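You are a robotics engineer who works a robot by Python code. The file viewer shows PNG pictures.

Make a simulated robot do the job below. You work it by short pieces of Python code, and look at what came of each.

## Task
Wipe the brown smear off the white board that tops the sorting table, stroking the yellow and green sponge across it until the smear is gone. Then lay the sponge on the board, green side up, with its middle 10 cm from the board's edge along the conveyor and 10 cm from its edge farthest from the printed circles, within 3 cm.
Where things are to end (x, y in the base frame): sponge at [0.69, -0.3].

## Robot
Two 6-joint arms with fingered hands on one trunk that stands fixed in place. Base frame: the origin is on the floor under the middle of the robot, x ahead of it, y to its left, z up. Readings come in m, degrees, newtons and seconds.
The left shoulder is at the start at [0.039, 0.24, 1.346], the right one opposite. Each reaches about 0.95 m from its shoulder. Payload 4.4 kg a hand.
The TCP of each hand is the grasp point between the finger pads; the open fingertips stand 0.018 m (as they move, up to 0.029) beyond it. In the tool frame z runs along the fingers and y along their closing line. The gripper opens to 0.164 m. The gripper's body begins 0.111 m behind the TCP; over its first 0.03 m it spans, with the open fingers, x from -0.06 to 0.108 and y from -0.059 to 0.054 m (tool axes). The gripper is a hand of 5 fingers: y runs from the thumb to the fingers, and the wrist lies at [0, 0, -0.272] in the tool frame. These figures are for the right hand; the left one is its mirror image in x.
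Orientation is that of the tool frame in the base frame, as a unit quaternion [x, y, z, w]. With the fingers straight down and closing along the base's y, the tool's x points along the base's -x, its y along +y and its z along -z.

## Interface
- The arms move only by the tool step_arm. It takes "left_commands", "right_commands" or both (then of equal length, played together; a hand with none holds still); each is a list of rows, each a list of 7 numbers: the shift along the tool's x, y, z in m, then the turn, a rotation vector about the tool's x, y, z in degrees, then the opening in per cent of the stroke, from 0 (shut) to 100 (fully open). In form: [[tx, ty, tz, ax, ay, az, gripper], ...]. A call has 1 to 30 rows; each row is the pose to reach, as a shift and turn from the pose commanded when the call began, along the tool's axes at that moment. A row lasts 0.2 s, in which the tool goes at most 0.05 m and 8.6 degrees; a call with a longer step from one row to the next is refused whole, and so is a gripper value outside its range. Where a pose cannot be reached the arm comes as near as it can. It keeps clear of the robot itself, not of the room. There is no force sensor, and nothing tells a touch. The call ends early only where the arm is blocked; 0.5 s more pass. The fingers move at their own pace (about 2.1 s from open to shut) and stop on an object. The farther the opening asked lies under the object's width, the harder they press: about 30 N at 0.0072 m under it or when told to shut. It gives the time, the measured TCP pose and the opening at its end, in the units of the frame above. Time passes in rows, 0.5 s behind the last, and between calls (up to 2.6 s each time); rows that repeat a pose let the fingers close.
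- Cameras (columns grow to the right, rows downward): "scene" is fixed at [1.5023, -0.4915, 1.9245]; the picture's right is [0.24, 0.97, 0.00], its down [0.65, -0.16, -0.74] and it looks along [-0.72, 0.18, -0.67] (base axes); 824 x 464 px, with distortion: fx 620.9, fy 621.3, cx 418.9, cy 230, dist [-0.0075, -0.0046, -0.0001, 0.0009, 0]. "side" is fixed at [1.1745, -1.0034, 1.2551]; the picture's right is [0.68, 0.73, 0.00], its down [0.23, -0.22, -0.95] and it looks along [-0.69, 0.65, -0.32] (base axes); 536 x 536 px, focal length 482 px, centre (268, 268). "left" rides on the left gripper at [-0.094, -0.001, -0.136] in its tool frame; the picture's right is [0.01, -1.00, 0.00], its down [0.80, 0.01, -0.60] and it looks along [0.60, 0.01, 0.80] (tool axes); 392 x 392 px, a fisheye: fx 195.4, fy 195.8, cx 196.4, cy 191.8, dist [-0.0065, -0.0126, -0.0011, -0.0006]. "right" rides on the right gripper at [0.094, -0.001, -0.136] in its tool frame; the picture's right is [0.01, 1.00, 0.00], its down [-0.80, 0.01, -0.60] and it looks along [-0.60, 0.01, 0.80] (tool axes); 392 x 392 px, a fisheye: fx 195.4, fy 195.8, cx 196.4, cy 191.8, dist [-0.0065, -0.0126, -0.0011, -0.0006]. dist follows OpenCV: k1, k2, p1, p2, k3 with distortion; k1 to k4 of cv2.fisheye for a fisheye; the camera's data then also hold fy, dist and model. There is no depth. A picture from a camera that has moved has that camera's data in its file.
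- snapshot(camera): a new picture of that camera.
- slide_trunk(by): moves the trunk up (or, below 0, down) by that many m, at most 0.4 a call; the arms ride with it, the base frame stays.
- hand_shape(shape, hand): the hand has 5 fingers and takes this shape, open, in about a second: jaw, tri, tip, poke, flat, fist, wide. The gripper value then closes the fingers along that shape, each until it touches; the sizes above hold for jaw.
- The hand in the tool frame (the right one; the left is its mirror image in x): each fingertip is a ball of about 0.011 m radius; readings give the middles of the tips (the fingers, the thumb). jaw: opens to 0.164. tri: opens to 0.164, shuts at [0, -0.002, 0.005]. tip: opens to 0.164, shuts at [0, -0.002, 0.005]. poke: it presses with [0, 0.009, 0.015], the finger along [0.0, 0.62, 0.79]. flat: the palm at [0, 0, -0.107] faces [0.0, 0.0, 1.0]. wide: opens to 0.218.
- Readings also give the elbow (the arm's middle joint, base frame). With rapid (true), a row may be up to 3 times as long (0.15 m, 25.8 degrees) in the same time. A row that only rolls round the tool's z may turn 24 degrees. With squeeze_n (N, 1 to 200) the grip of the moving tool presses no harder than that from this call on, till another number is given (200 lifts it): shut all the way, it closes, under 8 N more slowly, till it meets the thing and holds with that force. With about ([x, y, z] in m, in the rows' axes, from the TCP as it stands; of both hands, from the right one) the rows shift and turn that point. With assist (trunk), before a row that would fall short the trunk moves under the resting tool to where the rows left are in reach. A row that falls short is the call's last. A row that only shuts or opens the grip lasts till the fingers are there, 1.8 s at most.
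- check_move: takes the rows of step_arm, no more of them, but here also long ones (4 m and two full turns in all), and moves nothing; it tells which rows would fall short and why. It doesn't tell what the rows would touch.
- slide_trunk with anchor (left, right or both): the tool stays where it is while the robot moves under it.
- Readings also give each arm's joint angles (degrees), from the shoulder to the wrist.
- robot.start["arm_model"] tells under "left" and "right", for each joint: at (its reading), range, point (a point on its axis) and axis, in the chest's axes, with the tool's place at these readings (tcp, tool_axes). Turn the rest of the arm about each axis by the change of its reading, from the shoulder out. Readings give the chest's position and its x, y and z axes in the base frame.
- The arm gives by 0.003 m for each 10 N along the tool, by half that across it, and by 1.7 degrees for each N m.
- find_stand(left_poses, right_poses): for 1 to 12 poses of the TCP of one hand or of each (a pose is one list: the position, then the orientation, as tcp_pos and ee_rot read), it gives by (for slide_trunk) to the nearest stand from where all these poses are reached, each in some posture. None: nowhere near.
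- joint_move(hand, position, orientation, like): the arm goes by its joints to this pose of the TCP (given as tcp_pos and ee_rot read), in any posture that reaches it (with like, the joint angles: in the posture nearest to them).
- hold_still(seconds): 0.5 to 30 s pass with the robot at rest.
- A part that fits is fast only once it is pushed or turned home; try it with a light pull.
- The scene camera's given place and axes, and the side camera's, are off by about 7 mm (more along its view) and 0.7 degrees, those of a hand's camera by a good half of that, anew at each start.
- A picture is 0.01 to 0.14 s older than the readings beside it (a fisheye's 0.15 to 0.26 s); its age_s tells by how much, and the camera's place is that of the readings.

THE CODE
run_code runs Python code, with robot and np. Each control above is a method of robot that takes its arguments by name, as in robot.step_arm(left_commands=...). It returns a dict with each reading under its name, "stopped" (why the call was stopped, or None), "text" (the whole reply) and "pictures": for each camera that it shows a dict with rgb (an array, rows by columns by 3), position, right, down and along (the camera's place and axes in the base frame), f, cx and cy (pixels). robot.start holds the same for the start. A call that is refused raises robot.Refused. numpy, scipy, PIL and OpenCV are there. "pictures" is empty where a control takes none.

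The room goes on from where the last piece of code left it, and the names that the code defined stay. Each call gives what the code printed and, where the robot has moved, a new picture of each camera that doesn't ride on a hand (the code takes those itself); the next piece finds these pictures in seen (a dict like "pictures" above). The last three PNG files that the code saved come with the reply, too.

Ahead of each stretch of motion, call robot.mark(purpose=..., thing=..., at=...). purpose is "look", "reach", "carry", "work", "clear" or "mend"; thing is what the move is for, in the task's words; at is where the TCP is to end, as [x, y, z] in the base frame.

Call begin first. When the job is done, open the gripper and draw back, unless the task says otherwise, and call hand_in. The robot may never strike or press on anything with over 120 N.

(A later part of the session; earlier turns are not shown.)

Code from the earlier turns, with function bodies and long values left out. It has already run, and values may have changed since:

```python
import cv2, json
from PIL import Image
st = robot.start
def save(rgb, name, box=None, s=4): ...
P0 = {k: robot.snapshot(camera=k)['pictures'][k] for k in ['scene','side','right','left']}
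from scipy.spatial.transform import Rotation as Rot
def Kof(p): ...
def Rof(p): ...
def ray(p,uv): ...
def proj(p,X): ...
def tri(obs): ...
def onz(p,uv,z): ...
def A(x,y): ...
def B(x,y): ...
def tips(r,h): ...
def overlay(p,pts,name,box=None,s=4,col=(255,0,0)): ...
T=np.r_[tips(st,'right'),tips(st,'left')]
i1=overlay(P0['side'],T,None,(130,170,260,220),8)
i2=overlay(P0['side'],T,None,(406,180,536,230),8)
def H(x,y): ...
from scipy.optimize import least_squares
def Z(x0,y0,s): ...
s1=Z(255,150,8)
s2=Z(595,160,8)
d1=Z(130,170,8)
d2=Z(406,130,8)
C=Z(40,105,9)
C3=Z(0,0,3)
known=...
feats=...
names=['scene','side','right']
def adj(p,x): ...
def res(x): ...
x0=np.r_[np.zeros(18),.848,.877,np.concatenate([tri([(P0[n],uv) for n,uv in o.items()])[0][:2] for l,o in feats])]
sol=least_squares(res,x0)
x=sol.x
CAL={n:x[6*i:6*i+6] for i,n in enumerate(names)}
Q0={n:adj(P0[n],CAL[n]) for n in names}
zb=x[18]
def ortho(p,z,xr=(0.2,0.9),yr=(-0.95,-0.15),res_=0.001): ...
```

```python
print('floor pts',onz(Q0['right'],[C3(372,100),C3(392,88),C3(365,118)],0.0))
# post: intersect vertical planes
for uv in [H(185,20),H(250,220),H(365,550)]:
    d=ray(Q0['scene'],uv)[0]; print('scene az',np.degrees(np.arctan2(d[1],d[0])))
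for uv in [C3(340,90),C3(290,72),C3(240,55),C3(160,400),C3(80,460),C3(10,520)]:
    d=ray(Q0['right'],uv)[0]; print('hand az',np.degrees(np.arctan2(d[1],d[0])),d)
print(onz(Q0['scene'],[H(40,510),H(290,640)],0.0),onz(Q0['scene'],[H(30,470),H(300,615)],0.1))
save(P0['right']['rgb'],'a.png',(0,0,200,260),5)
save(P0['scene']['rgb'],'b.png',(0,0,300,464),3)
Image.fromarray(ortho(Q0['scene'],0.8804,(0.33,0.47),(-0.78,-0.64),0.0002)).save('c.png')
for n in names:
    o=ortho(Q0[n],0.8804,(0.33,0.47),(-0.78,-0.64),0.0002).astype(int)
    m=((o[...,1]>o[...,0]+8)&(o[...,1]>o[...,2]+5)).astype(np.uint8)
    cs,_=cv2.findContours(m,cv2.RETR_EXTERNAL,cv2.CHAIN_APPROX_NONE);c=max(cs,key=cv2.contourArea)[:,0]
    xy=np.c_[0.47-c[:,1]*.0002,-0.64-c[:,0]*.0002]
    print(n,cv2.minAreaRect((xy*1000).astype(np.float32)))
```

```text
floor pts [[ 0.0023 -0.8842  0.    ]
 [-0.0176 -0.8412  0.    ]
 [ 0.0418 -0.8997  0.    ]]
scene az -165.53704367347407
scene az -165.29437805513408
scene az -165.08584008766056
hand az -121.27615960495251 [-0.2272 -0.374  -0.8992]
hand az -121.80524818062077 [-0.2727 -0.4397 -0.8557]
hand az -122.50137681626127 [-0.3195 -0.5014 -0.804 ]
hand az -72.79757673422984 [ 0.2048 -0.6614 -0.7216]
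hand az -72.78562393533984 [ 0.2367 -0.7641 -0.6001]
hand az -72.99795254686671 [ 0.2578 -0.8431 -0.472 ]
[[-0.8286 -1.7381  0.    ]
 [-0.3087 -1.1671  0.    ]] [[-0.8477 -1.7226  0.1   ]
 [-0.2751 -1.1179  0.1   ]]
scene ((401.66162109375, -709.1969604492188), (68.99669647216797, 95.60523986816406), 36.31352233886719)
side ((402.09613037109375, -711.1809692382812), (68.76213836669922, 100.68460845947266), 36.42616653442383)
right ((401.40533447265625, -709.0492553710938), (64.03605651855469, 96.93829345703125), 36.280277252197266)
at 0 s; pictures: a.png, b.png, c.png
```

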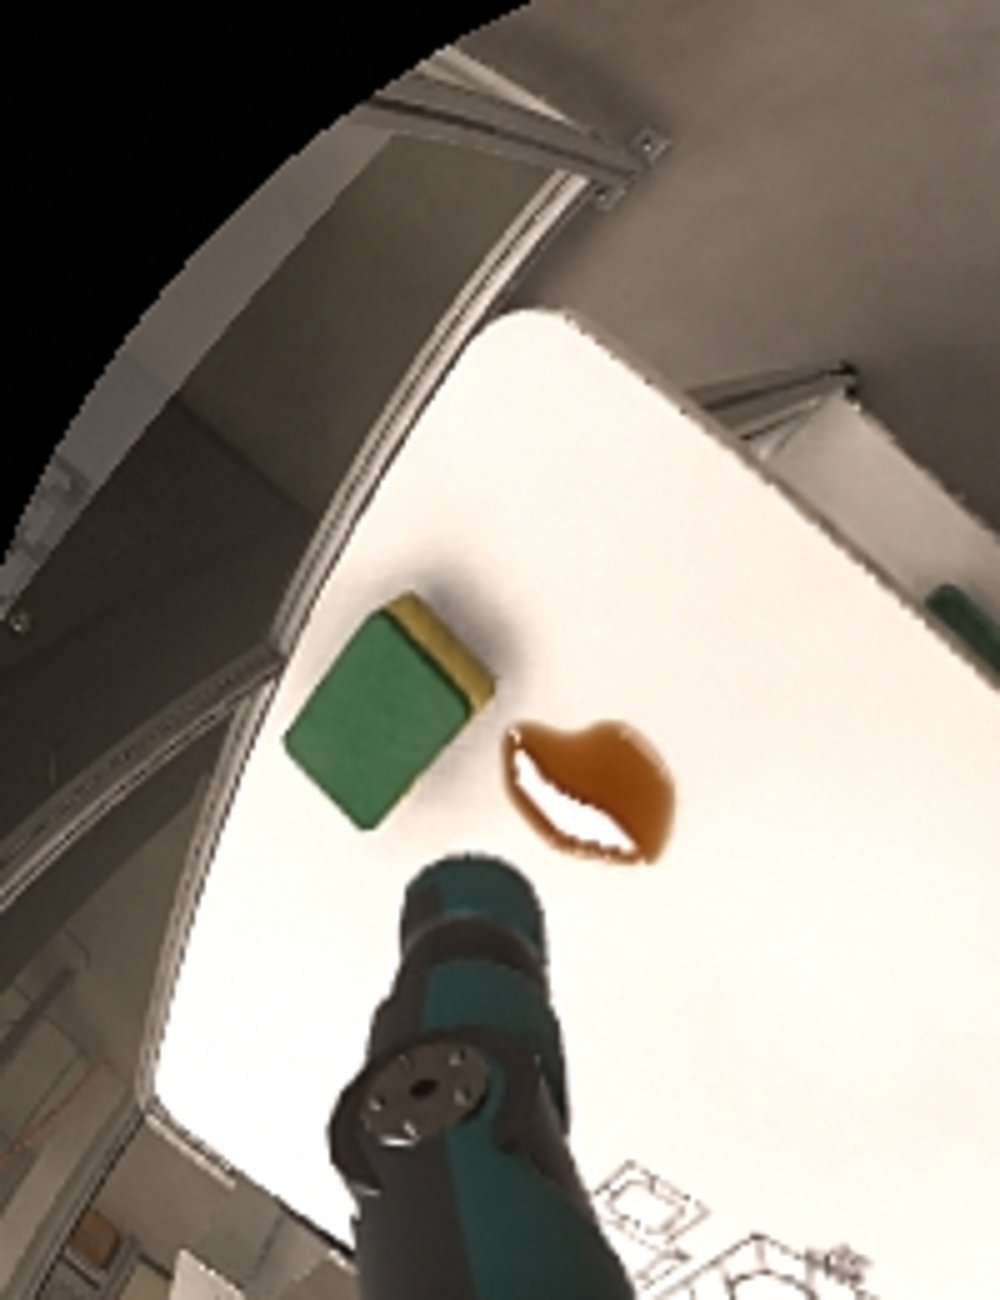

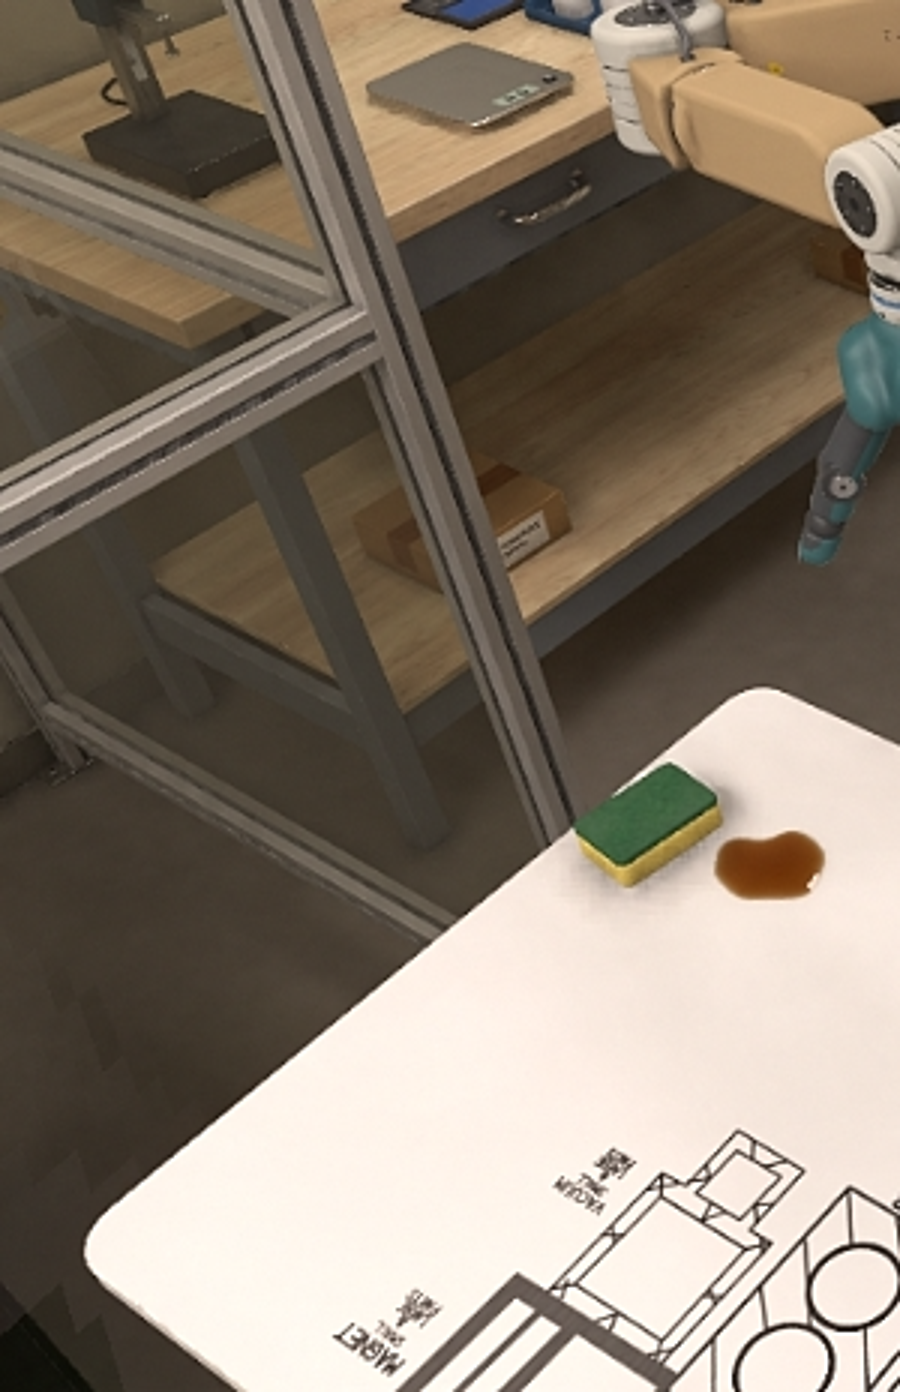

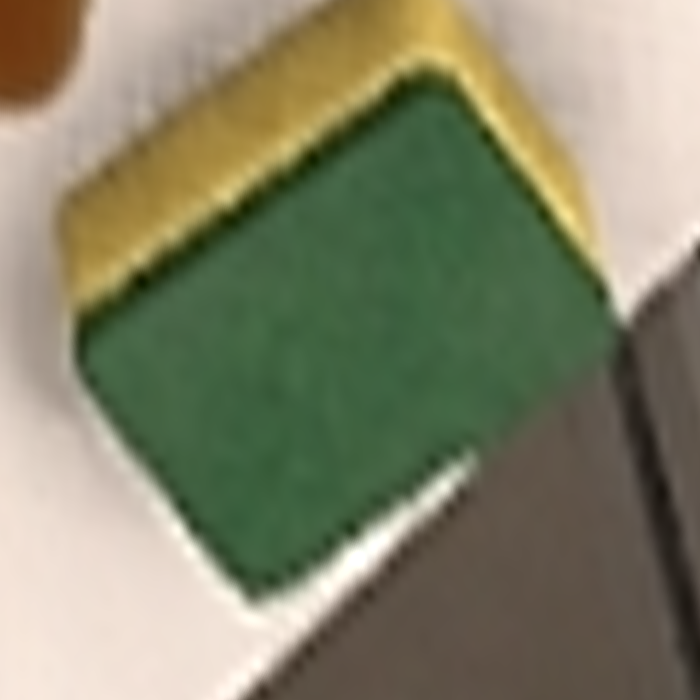

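```python
Rdown=Rot.from_quat([0,1,0,0])
def ori(yaw): return Rot.from_euler('z',yaw,degrees=True)*Rdown
cmd={'p':np.array(st['right_tcp_pos']),'R':Rot.from_quat(st['right_ee_rot']),'g':100.}
def mkrows(poses):
    Ri=cmd['R'].inv()
    return [[*map(float,Ri.apply(np.array(p)-cmd['p'])),*map(float,(Ri*R).as_rotvec(degrees=True)),float(g)] for p,R,g in poses]
def show(r):
    R=Rot.from_quat(r['right_ee_rot'])
    print('t',r['t'],'stopped',r['stopped'],'tcp',r['right_tcp_pos'],'cmd',cmd['p'],'rot err',(R*cmd['R'].inv()).as_rotvec(degrees=True),'w',r['right_grip_width'])
    print('tips tool',r['right_fingertips']);print('tips z',tips(r,'right')[:,2],'joints',r['right_joint angles'],'elbow',r['right_elbow'],'chest',r['chest position'])
def run(poses,**kw):
    global last
    r=robot.step_arm(right_commands=mkrows(poses),**kw)
    cmd['p'],cmd['R'],cmd['g']=np.array(poses[-1][0],float),poses[-1][1],poses[-1][2]
    last=r; show(r); return r
def ease(n):
    t=np.arange(1,n+1)/n; return (1-np.cos(np.pi*t))/2
def bez(ps,s):
    ps=[np.array(p,float) for p in ps]
    while len(ps)>1: ps=[a+(b-a)*s for a,b in zip(ps[:-1],ps[1:])]
    return ps[0]
def slerp(R0,R1,s): return Rot.from_rotvec((R1*R0.inv()).as_rotvec()*s)*R0
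def path(ps,R0,R1,g0,g1,n):
    return [(bez(ps,s),slerp(R0,R1,s),g0+(g1-g0)*s) for s in ease(n)]
def steps(poses):
    P=np.array([cmd['p']]+[p[0] for p in poses]);Rs=[cmd['R']]+[p[1] for p in poses]
    return np.linalg.norm(np.diff(P,axis=0),axis=1).max(),max(np.degrees((a.inv()*b).magnitude()) for a,b in zip(Rs[:-1],Rs[1:]))
SP=np.array([0.4012,-0.7090]);YAW=-53.7
appr=path([cmd['p'],[0.39,-0.64,1.06],[*SP,1.01],[*SP,0.945]],cmd['R'],ori(YAW),100,58,13)
print(steps(appr))
test=appr+[([*SP,0.885],ori(YAW),58),([0.39,-0.68,0.89],ori(-45),58),([0.54,-0.54,0.885],ori(-45),58),([0.69,-0.3,0.93],ori(-45),58),([0.69,-0.3,0.885],ori(-45),58),([0.66,-0.33,1.02],ori(-45),58)]
print(robot.check_move(right_commands=mkrows(test))['text'])
```

```text
(np.float64(0.04396490615908789), np.float64(6.459075629366581))
every row is in reach
right fingertips at the last pose, as now bent (base frame): [[0.691, -0.233, 1.016], [0.712, -0.254, 1.016], [0.732, -0.274, 1.016], [0.752, -0.294, 1.017], [0.588, -0.398, 1.019]]
at 0 s; pictures: scene, side
```

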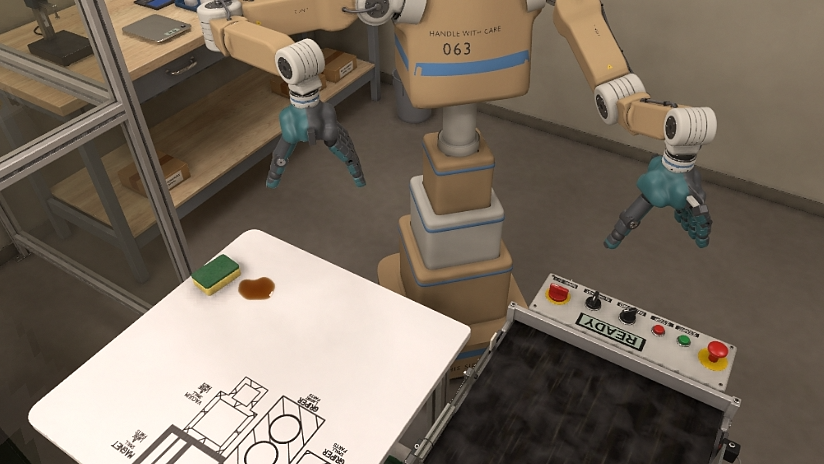

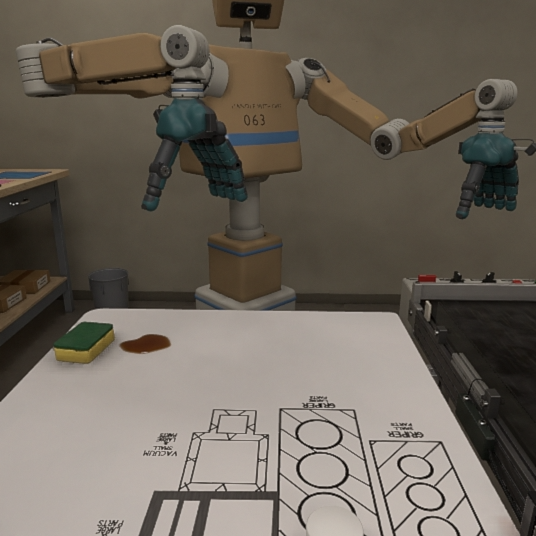

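```python
robot.mark(purpose='reach',thing='yellow and green sponge',at=[0.401,-0.709,0.888])
r=run(appr)
def snap(n): return adj(robot.snapshot(camera=n)['pictures'][n],CAL[n])
Q1={n:snap(n) for n in names}
ux=np.array([np.cos(np.radians(YAW)),np.sin(np.radians(YAW))]);uy=np.array([-ux[1],ux[0]])
cor=[[*(SP+a*.0478*ux+b*.032*uy),z] for a in(-1,1) for b in(-1,1) for z in (0.8804,0.8512)]
pts=np.r_[cor,tips(r,'right')]
overlay(Q1['right'],pts,'a.png',None,3)
overlay(Q1['side'],pts,'b.png',(20,250,200,385),6)
overlay(Q1['scene'],pts,'c.png',(150,190,310,320),6)
o=ortho(Q1['right'],0.8804,(0.33,0.47),(-0.78,-0.64),0.0002).astype(int)
m=((o[...,1]>o[...,0]+8)&(o[...,1]>o[...,2]+8)).astype(np.uint8)
cs,_=cv2.findContours(m,cv2.RETR_EXTERNAL,cv2.CHAIN_APPROX_NONE);c=max(cs,key=cv2.contourArea)[:,0]
print(cv2.minAreaRect((np.c_[0.47-c[:,1]*.0002,-0.64-c[:,0]*.0002]*1000).astype(np.float32)))
```

```text
t 3.8 stopped None tcp [0.3974, -0.7076, 0.9473] cmd [ 0.4012 -0.709   0.945 ] rot err [0.2058 0.1527 0.4674] w 0.0951
tips tool [[0.0427, 0.0582, 0.0072], [0.0144, 0.0581, 0.007], [-0.0142, 0.0582, 0.0073], [-0.0428, 0.0586, 0.006], [-0.0004, -0.0628, 0.004]]
tips z [0.9403 0.9404 0.9399 0.9411 0.9433] joints [10.0, 71.0, 0.0, 67.0, -110.7, 91.2, 124.5] elbow [0.0892, -0.5743, 1.2276] chest [0.0107, -0.0038, 1.3368]
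((401.4357604980469, -711.385498046875), (65.46987915039062, 96.40574645996094), 36.55255126953125)
at 4 s; pictures: scene, side, a.png, b.png, c.png
```

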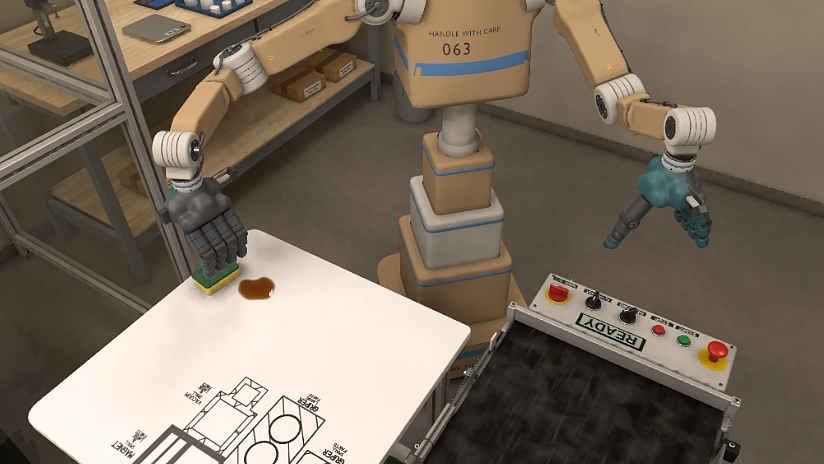

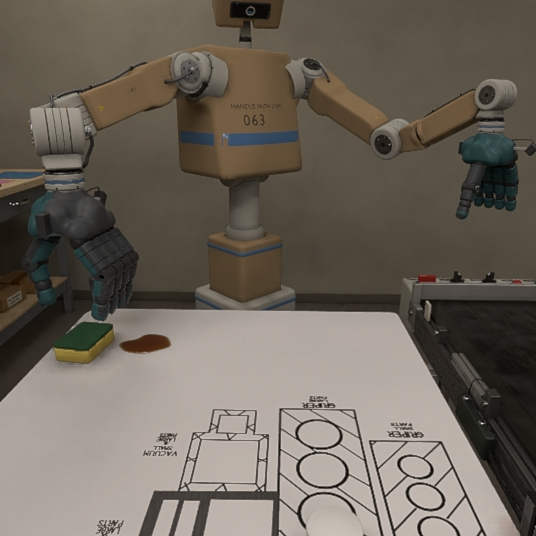

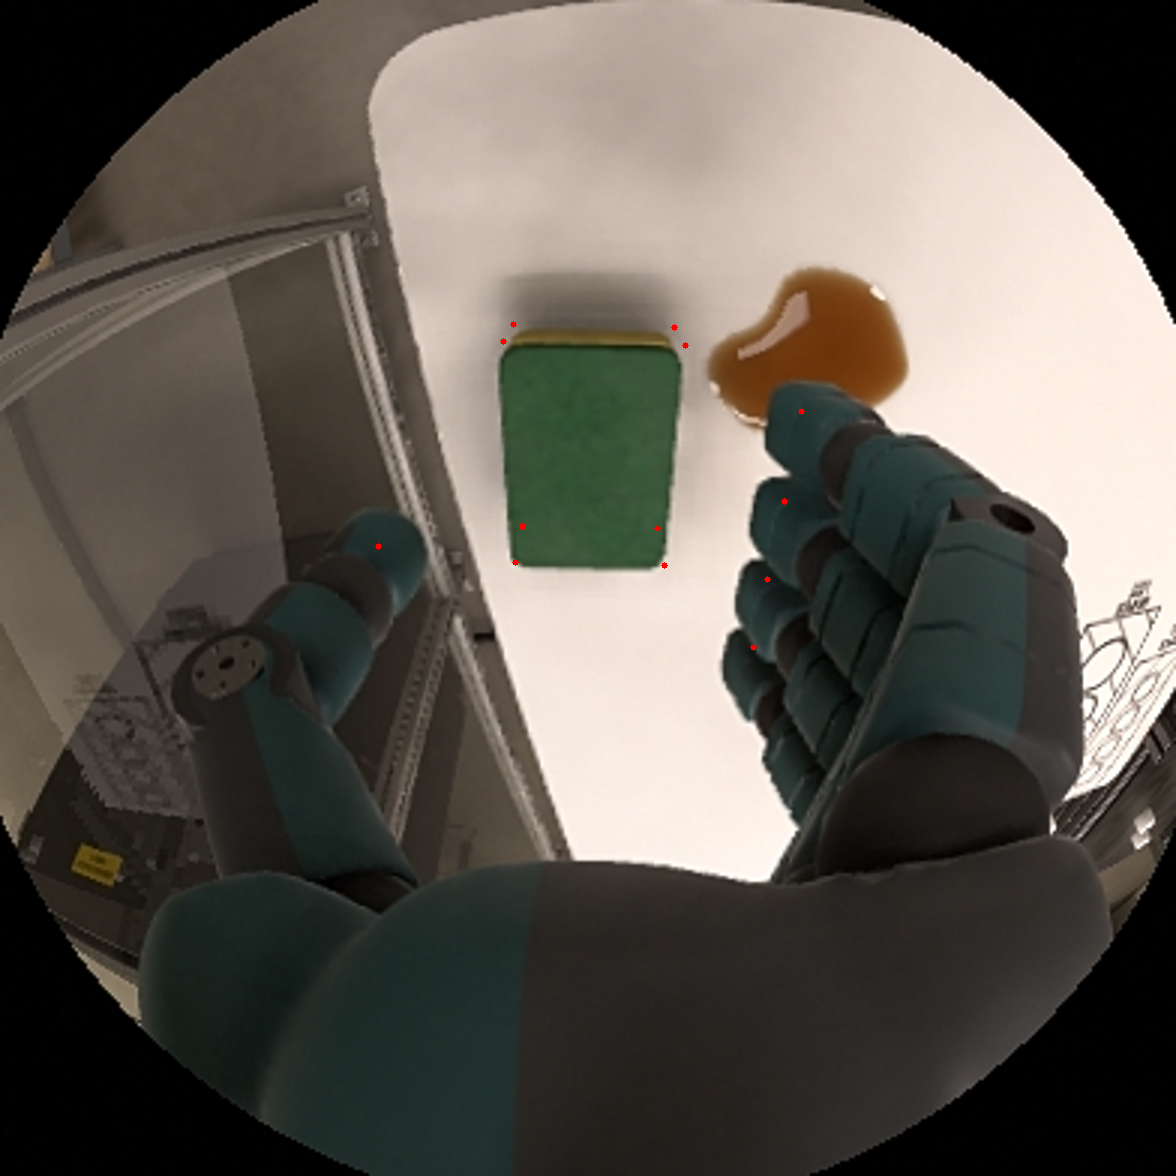

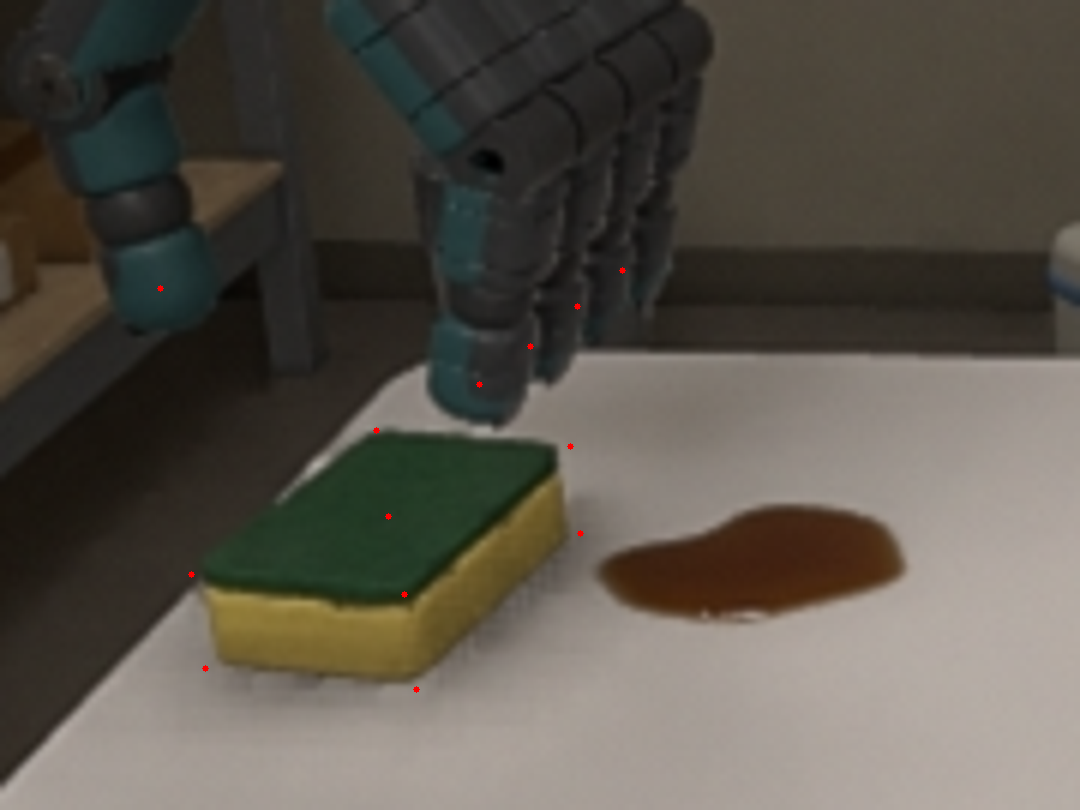

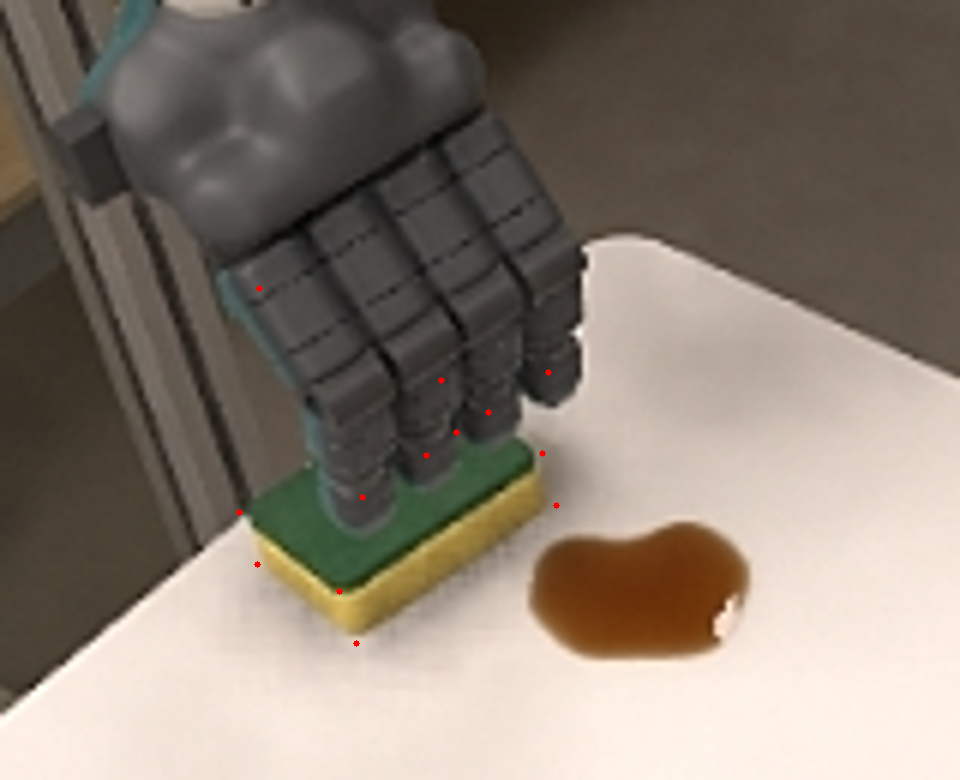

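```python
def rebase(r):
    cmd['p']=np.array(r['right_tcp_pos']);cmd['R']=Rot.from_quat(r['right_ee_rot'])
rebase(r)
G=np.array([0.4027,-0.7092,0.8765])
po=path([cmd['p'],[G[0],G[1],0.92],G],cmd['R'],ori(YAW),58,58,6)
po+=[(G,ori(YAW),0)]
r=run(po,squeeze_n=25)
Q2={n:snap(n) for n in names}
pts=np.r_[cor,tips(r,'right')]
overlay(Q2['right'],pts,'a.png',None,3)
overlay(Q2['side'],pts,'b.png',(20,280,200,385),6)
overlay(Q2['scene'],pts,'c.png',(150,200,310,320),6)
```

```text
t 7.4 stopped None tcp [0.404, -0.7112, 0.8782] cmd [ 0.4027 -0.7092  0.8765] rot err [-0.1022  0.0517  0.1089] w 0.0504
tips tool [[0.0431, 0.0307, 0.0062], [0.0137, 0.0309, 0.0072], [-0.0134, 0.0312, 0.0065], [-0.0426, 0.0309, 0.0083], [0.0002, -0.0466, 0.0036]]
tips z [0.8719 0.8709 0.8717 0.8699 0.8747] joints [12.7, 62.8, 0.0, 59.0, -119.1, 86.6, 120.2] elbow [0.1069, -0.5538, 1.1882] chest [0.011, -0.0035, 1.3368]
at 7 s; pictures: scene, side, a.png, b.png, c.png
```

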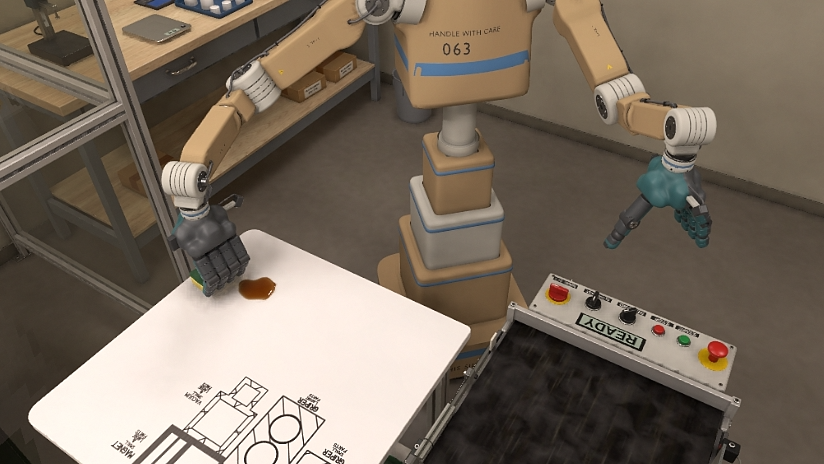

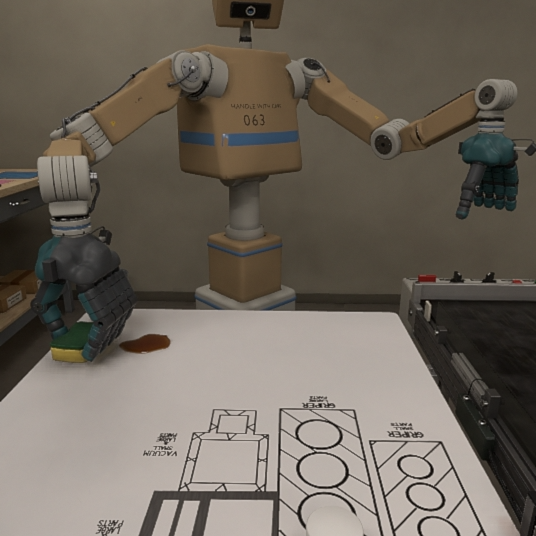

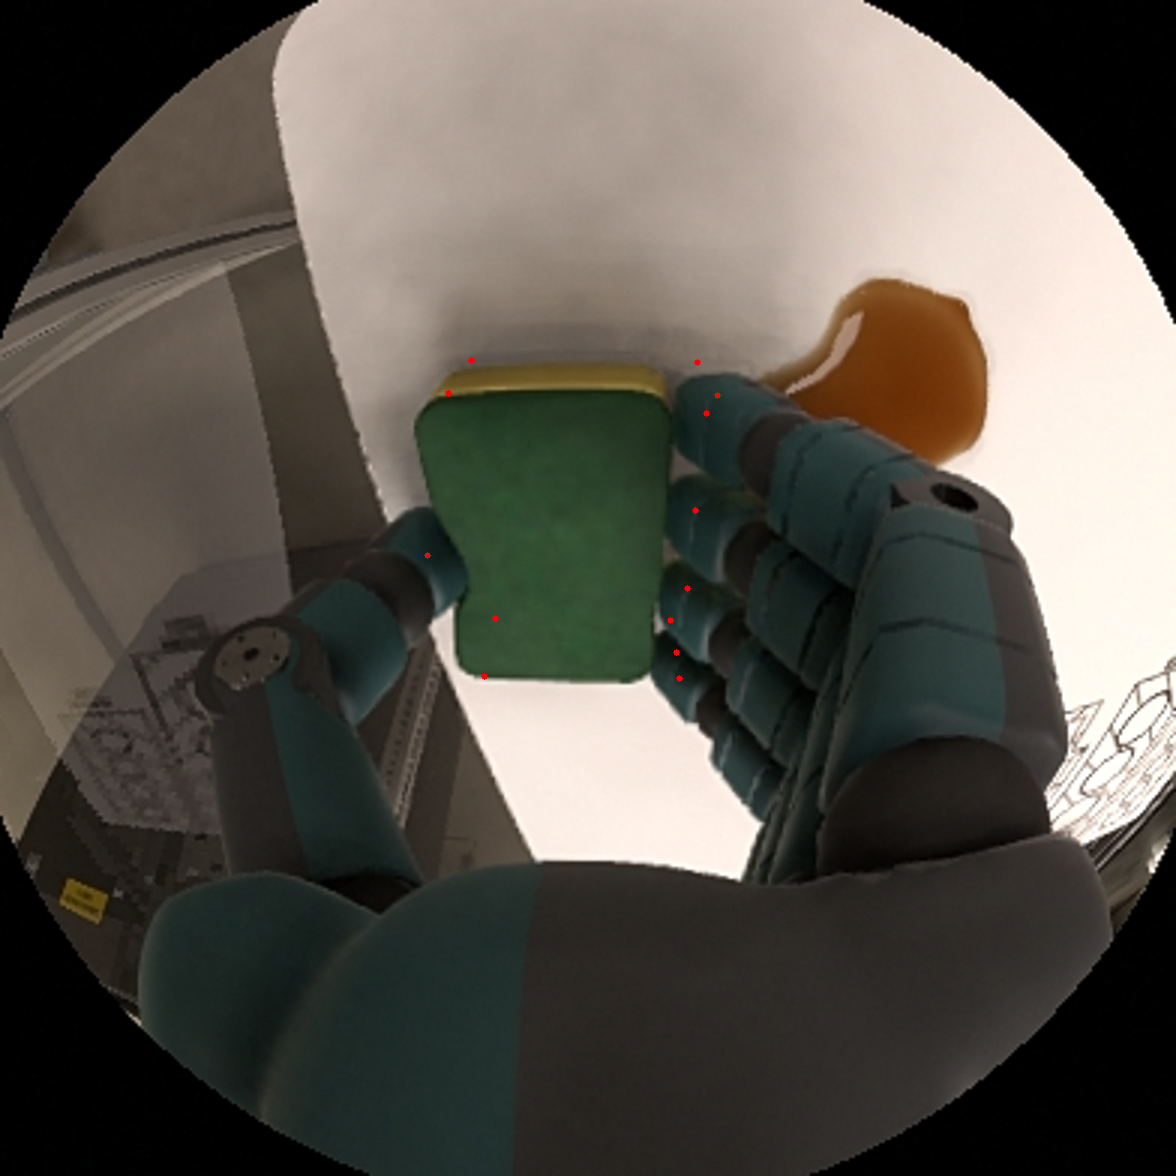

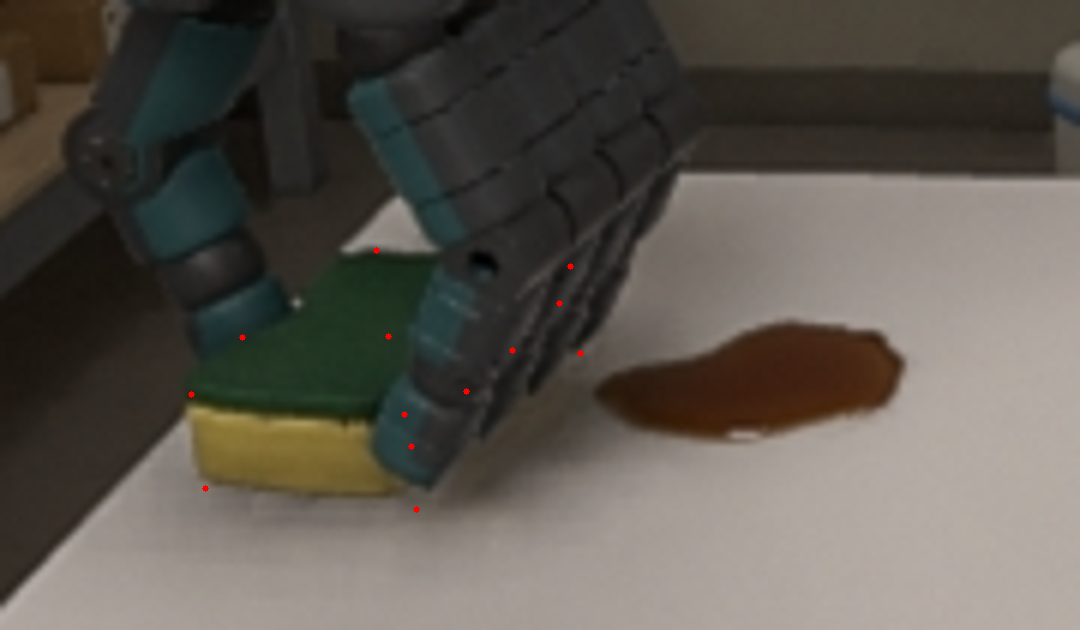

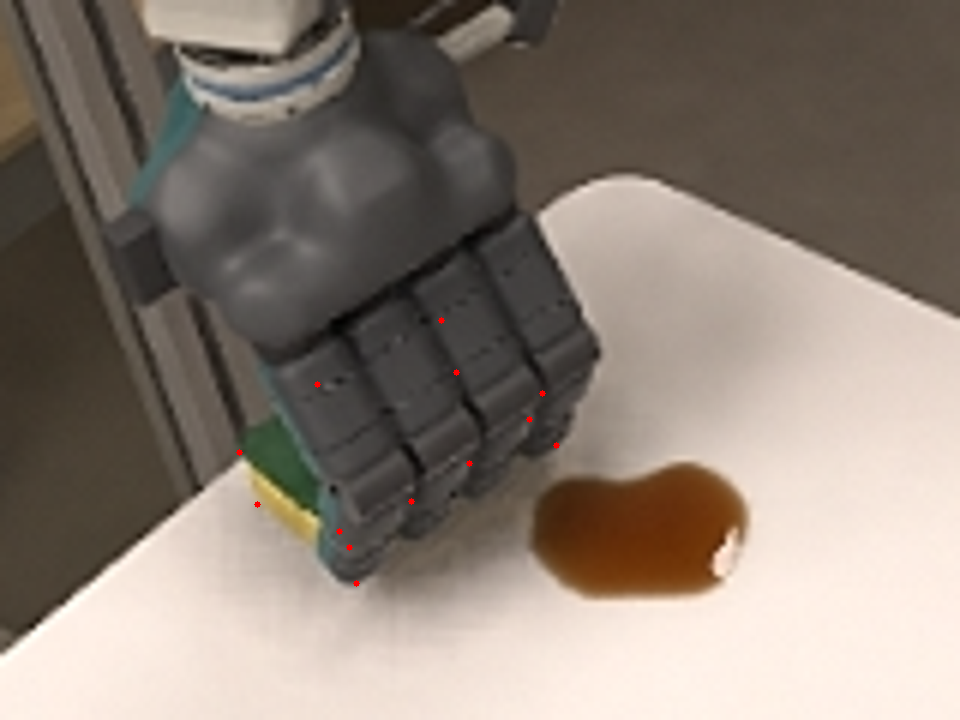

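```python
zb=0.8512
def brown(p,xr=(0.3,0.7),yr=(-0.8,-0.4),res_=0.001):
    o=ortho(p,zb,xr,yr,res_).astype(float)
    m=(o[...,2]<0.62*o[...,0])&(o[...,1]<0.72*o[...,0])
    i,j=np.nonzero(m); return np.c_[xr[1]-i*res_,yr[1]-j*res_]
for n in ['scene','side']:
    S=brown(Q2[n]); S=S[np.linalg.norm(S-[.455,-.622],axis=1)<.06]
    for yw in (-53.7,-45,-36):
        a=np.array([np.cos(np.radians(yw)),np.sin(np.radians(yw))]);b=np.array([-a[1],a[0]])
        d=S-np.array(last['right_tcp_pos'][:2])
        print(n,yw,len(S),(d@a).min().round(4),(d@a).max().round(4),(d@b).min().round(4),(d@b).max().round(4))
def sponge_top(p,z,c0):
    xr=(c0[0]-.08,c0[0]+.08);yr=(c0[1]-.08,c0[1]+.08)
    o=ortho(p,z,xr,yr,0.0004).astype(int)
    m=((o[...,1]>o[...,0]+8)&(o[...,1]>o[...,2]+8)).astype(np.uint8)
    cs,_=cv2.findContours(m,cv2.RETR_EXTERNAL,cv2.CHAIN_APPROX_NONE);c=max(cs,key=cv2.contourArea)[:,0]
    return np.c_[xr[1]-c[:,1]*.0004,yr[1]-c[:,0]*.0004]
c=sponge_top(Q2['right'],0.8804,SP)-np.array(last['right_tcp_pos'][:2])
print((c@ux).min(),(c@ux).max(),(c@uy).min(),(c@uy).max())
```

```text
scene -53.7 4146 -0.0803 -0.0087 0.0492 0.1357
scene -45 4146 -0.0652 0.0055 0.0539 0.1409
scene -36 4146 -0.0492 0.0214 0.0568 0.143
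side -53.7 4193 -0.0805 -0.0097 0.0482 0.1341
side -45 4193 -0.0659 0.0041 0.0525 0.1394
side -36 4193 -0.0499 0.0191 0.0552 0.1429
-0.05105415842940313 0.046276358333856356 -0.042428616036059914 0.03174866804522671
at 7 s; pictures: none, as the robot has not moved
```

```python
rebase(last)
p0=cmd['p'].copy()
UX=np.r_[ux,0];UY=np.r_[uy,0];UZ=np.array([0,0,1.])
zw=0.8748
a0=p0-0.043*UX+0.004*UY; a0[2]=zw
a1=a0+0.19*UY
robot.mark(purpose='work',thing='brown smear on the white board',at=[float(v) for v in a1])
po=path([p0,p0+0.014*UZ,a0+0.018*UZ-0.004*UY,a0],cmd['R'],ori(YAW),0,0,5)
po+=path([a0,a1],ori(YAW),ori(YAW),0,0,13)
print(steps(po))
r=run(po)
Q3={n:snap(n) for n in names}
save(Q3['right']['rgb'],'a.png',None,3)
save(Q3['side']['rgb'],'b.png',(60,280,280,400),5)
save(Q3['scene']['rgb'],'c.png',(180,220,360,360),6)
```

```text
(np.float64(0.022901969248511303), np.float64(0.04883326470704729))
t 11.6 stopped None tcp [0.5365, -0.5657, 0.8763] cmd [ 0.5349 -0.5617  0.8748] rot err [-0.2057 -0.1527 -0.5575] w 0.0234
tips tool [[0.0437, 0.0006, 0.0047], [0.0131, 0.0006, 0.0044], [-0.0135, 0.0007, 0.0052], [-0.0433, 0.0008, 0.0056], [0.0001, -0.0445, 0.0016]]
tips z [0.8714 0.8718 0.8712 0.8709 0.8747] joints [29.4, 44.9, 0.0, 60.8, -139.2, 95.8, 132.4] elbow [0.2112, -0.4754, 1.1428] chest [0.0094, -0.0025, 1.3362]
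at 12 s; pictures: scene, side, a.png, b.png, c.png
```

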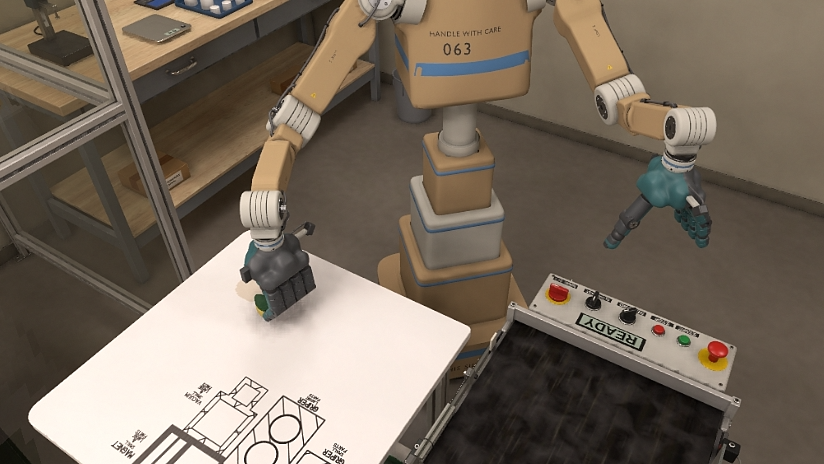

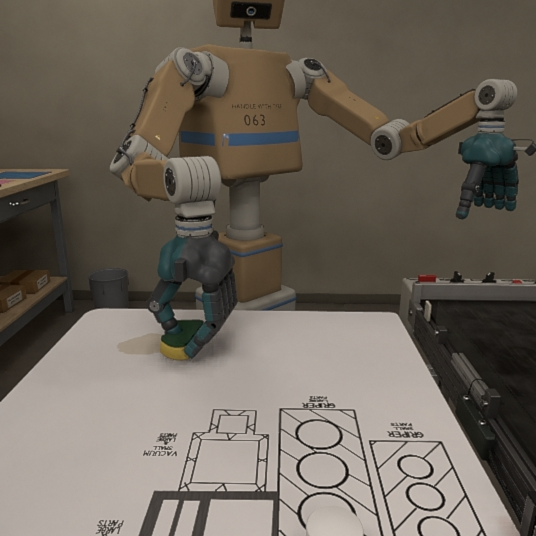

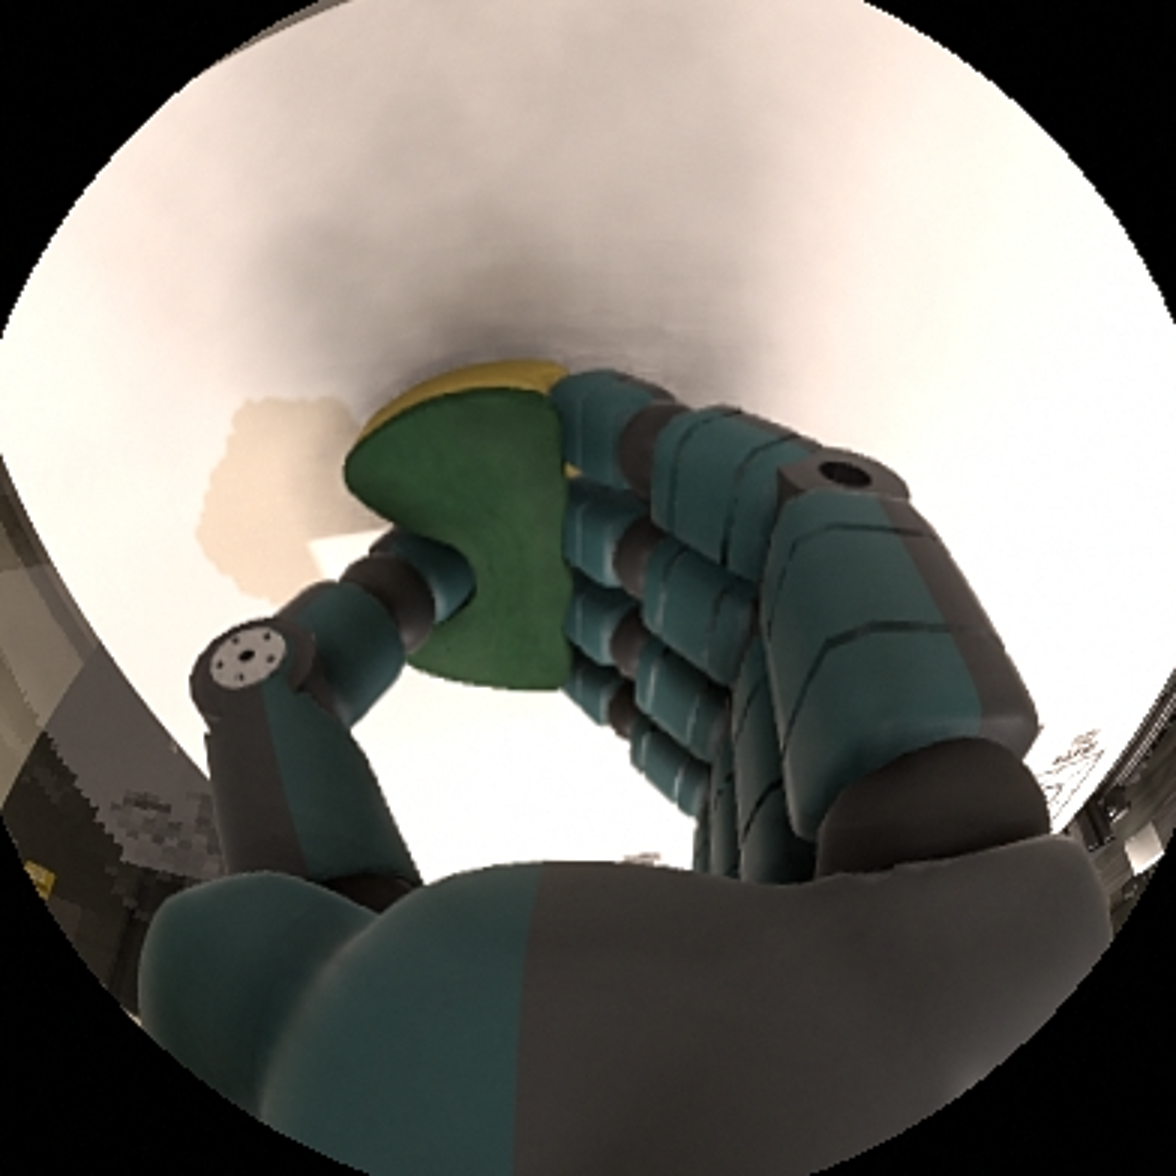

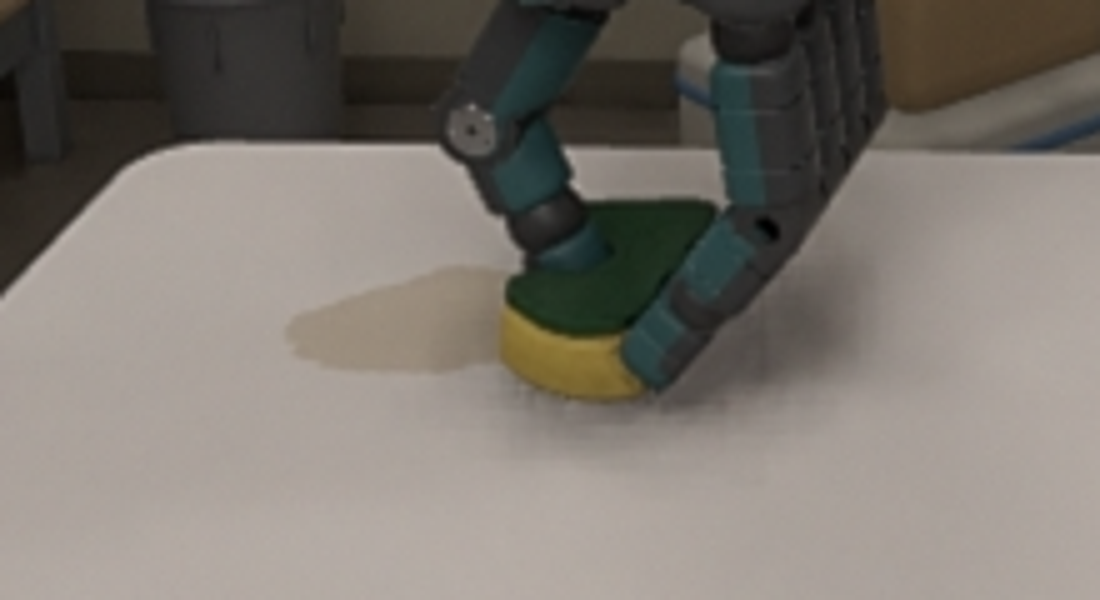

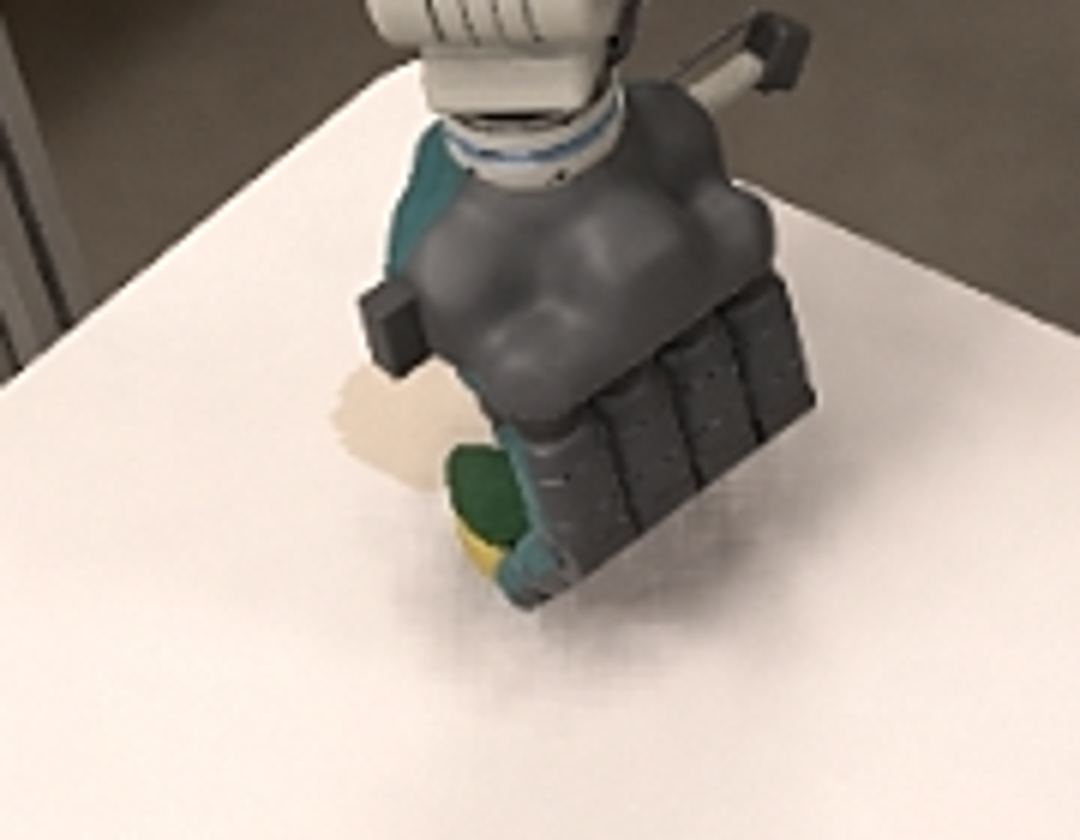

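```python
def ortho_uv(p,z,o=None,ur=(-0.1,0.1),vr=(-0.08,0.3),res_=0.0004):
    o=a0 if o is None else o
    us=np.arange(ur[0],ur[1],res_);vs=np.arange(vr[0],vr[1],res_)
    U,V=np.meshgrid(us,vs,indexing='ij')
    X=o[None,:]+U.reshape(-1,1)*UX+V.reshape(-1,1)*UY;X[:,2]=z
    uv=proj(p,X).reshape(*U.shape,2).astype(np.float32)
    im=cv2.remap(p['rgb'],uv[...,0],uv[...,1],cv2.INTER_CUBIC)
    for v in np.arange(-0.05,vr[1],0.05):
        for u in np.arange(-0.05,0.051,0.05):
            cv2.circle(im,(int((v-vr[0])/res_),int((u-ur[0])/res_)),2,(0,0,255),-1)
    return im
Image.fromarray(np.vstack([ortho_uv(Q3['right'],zb),ortho_uv(Q3['right'],0.879)])).save('a.png')
Image.fromarray(np.vstack([ortho_uv(Q3['side'],zb),ortho_uv(Q3['scene'],zb)])).save('b.png')
Image.fromarray(np.vstack([ortho_uv(Q0['side'],zb),ortho_uv(Q0['scene'],zb)])).save('c.png')
```

```text
at 12 s; pictures: a.png, b.png, c.png
```

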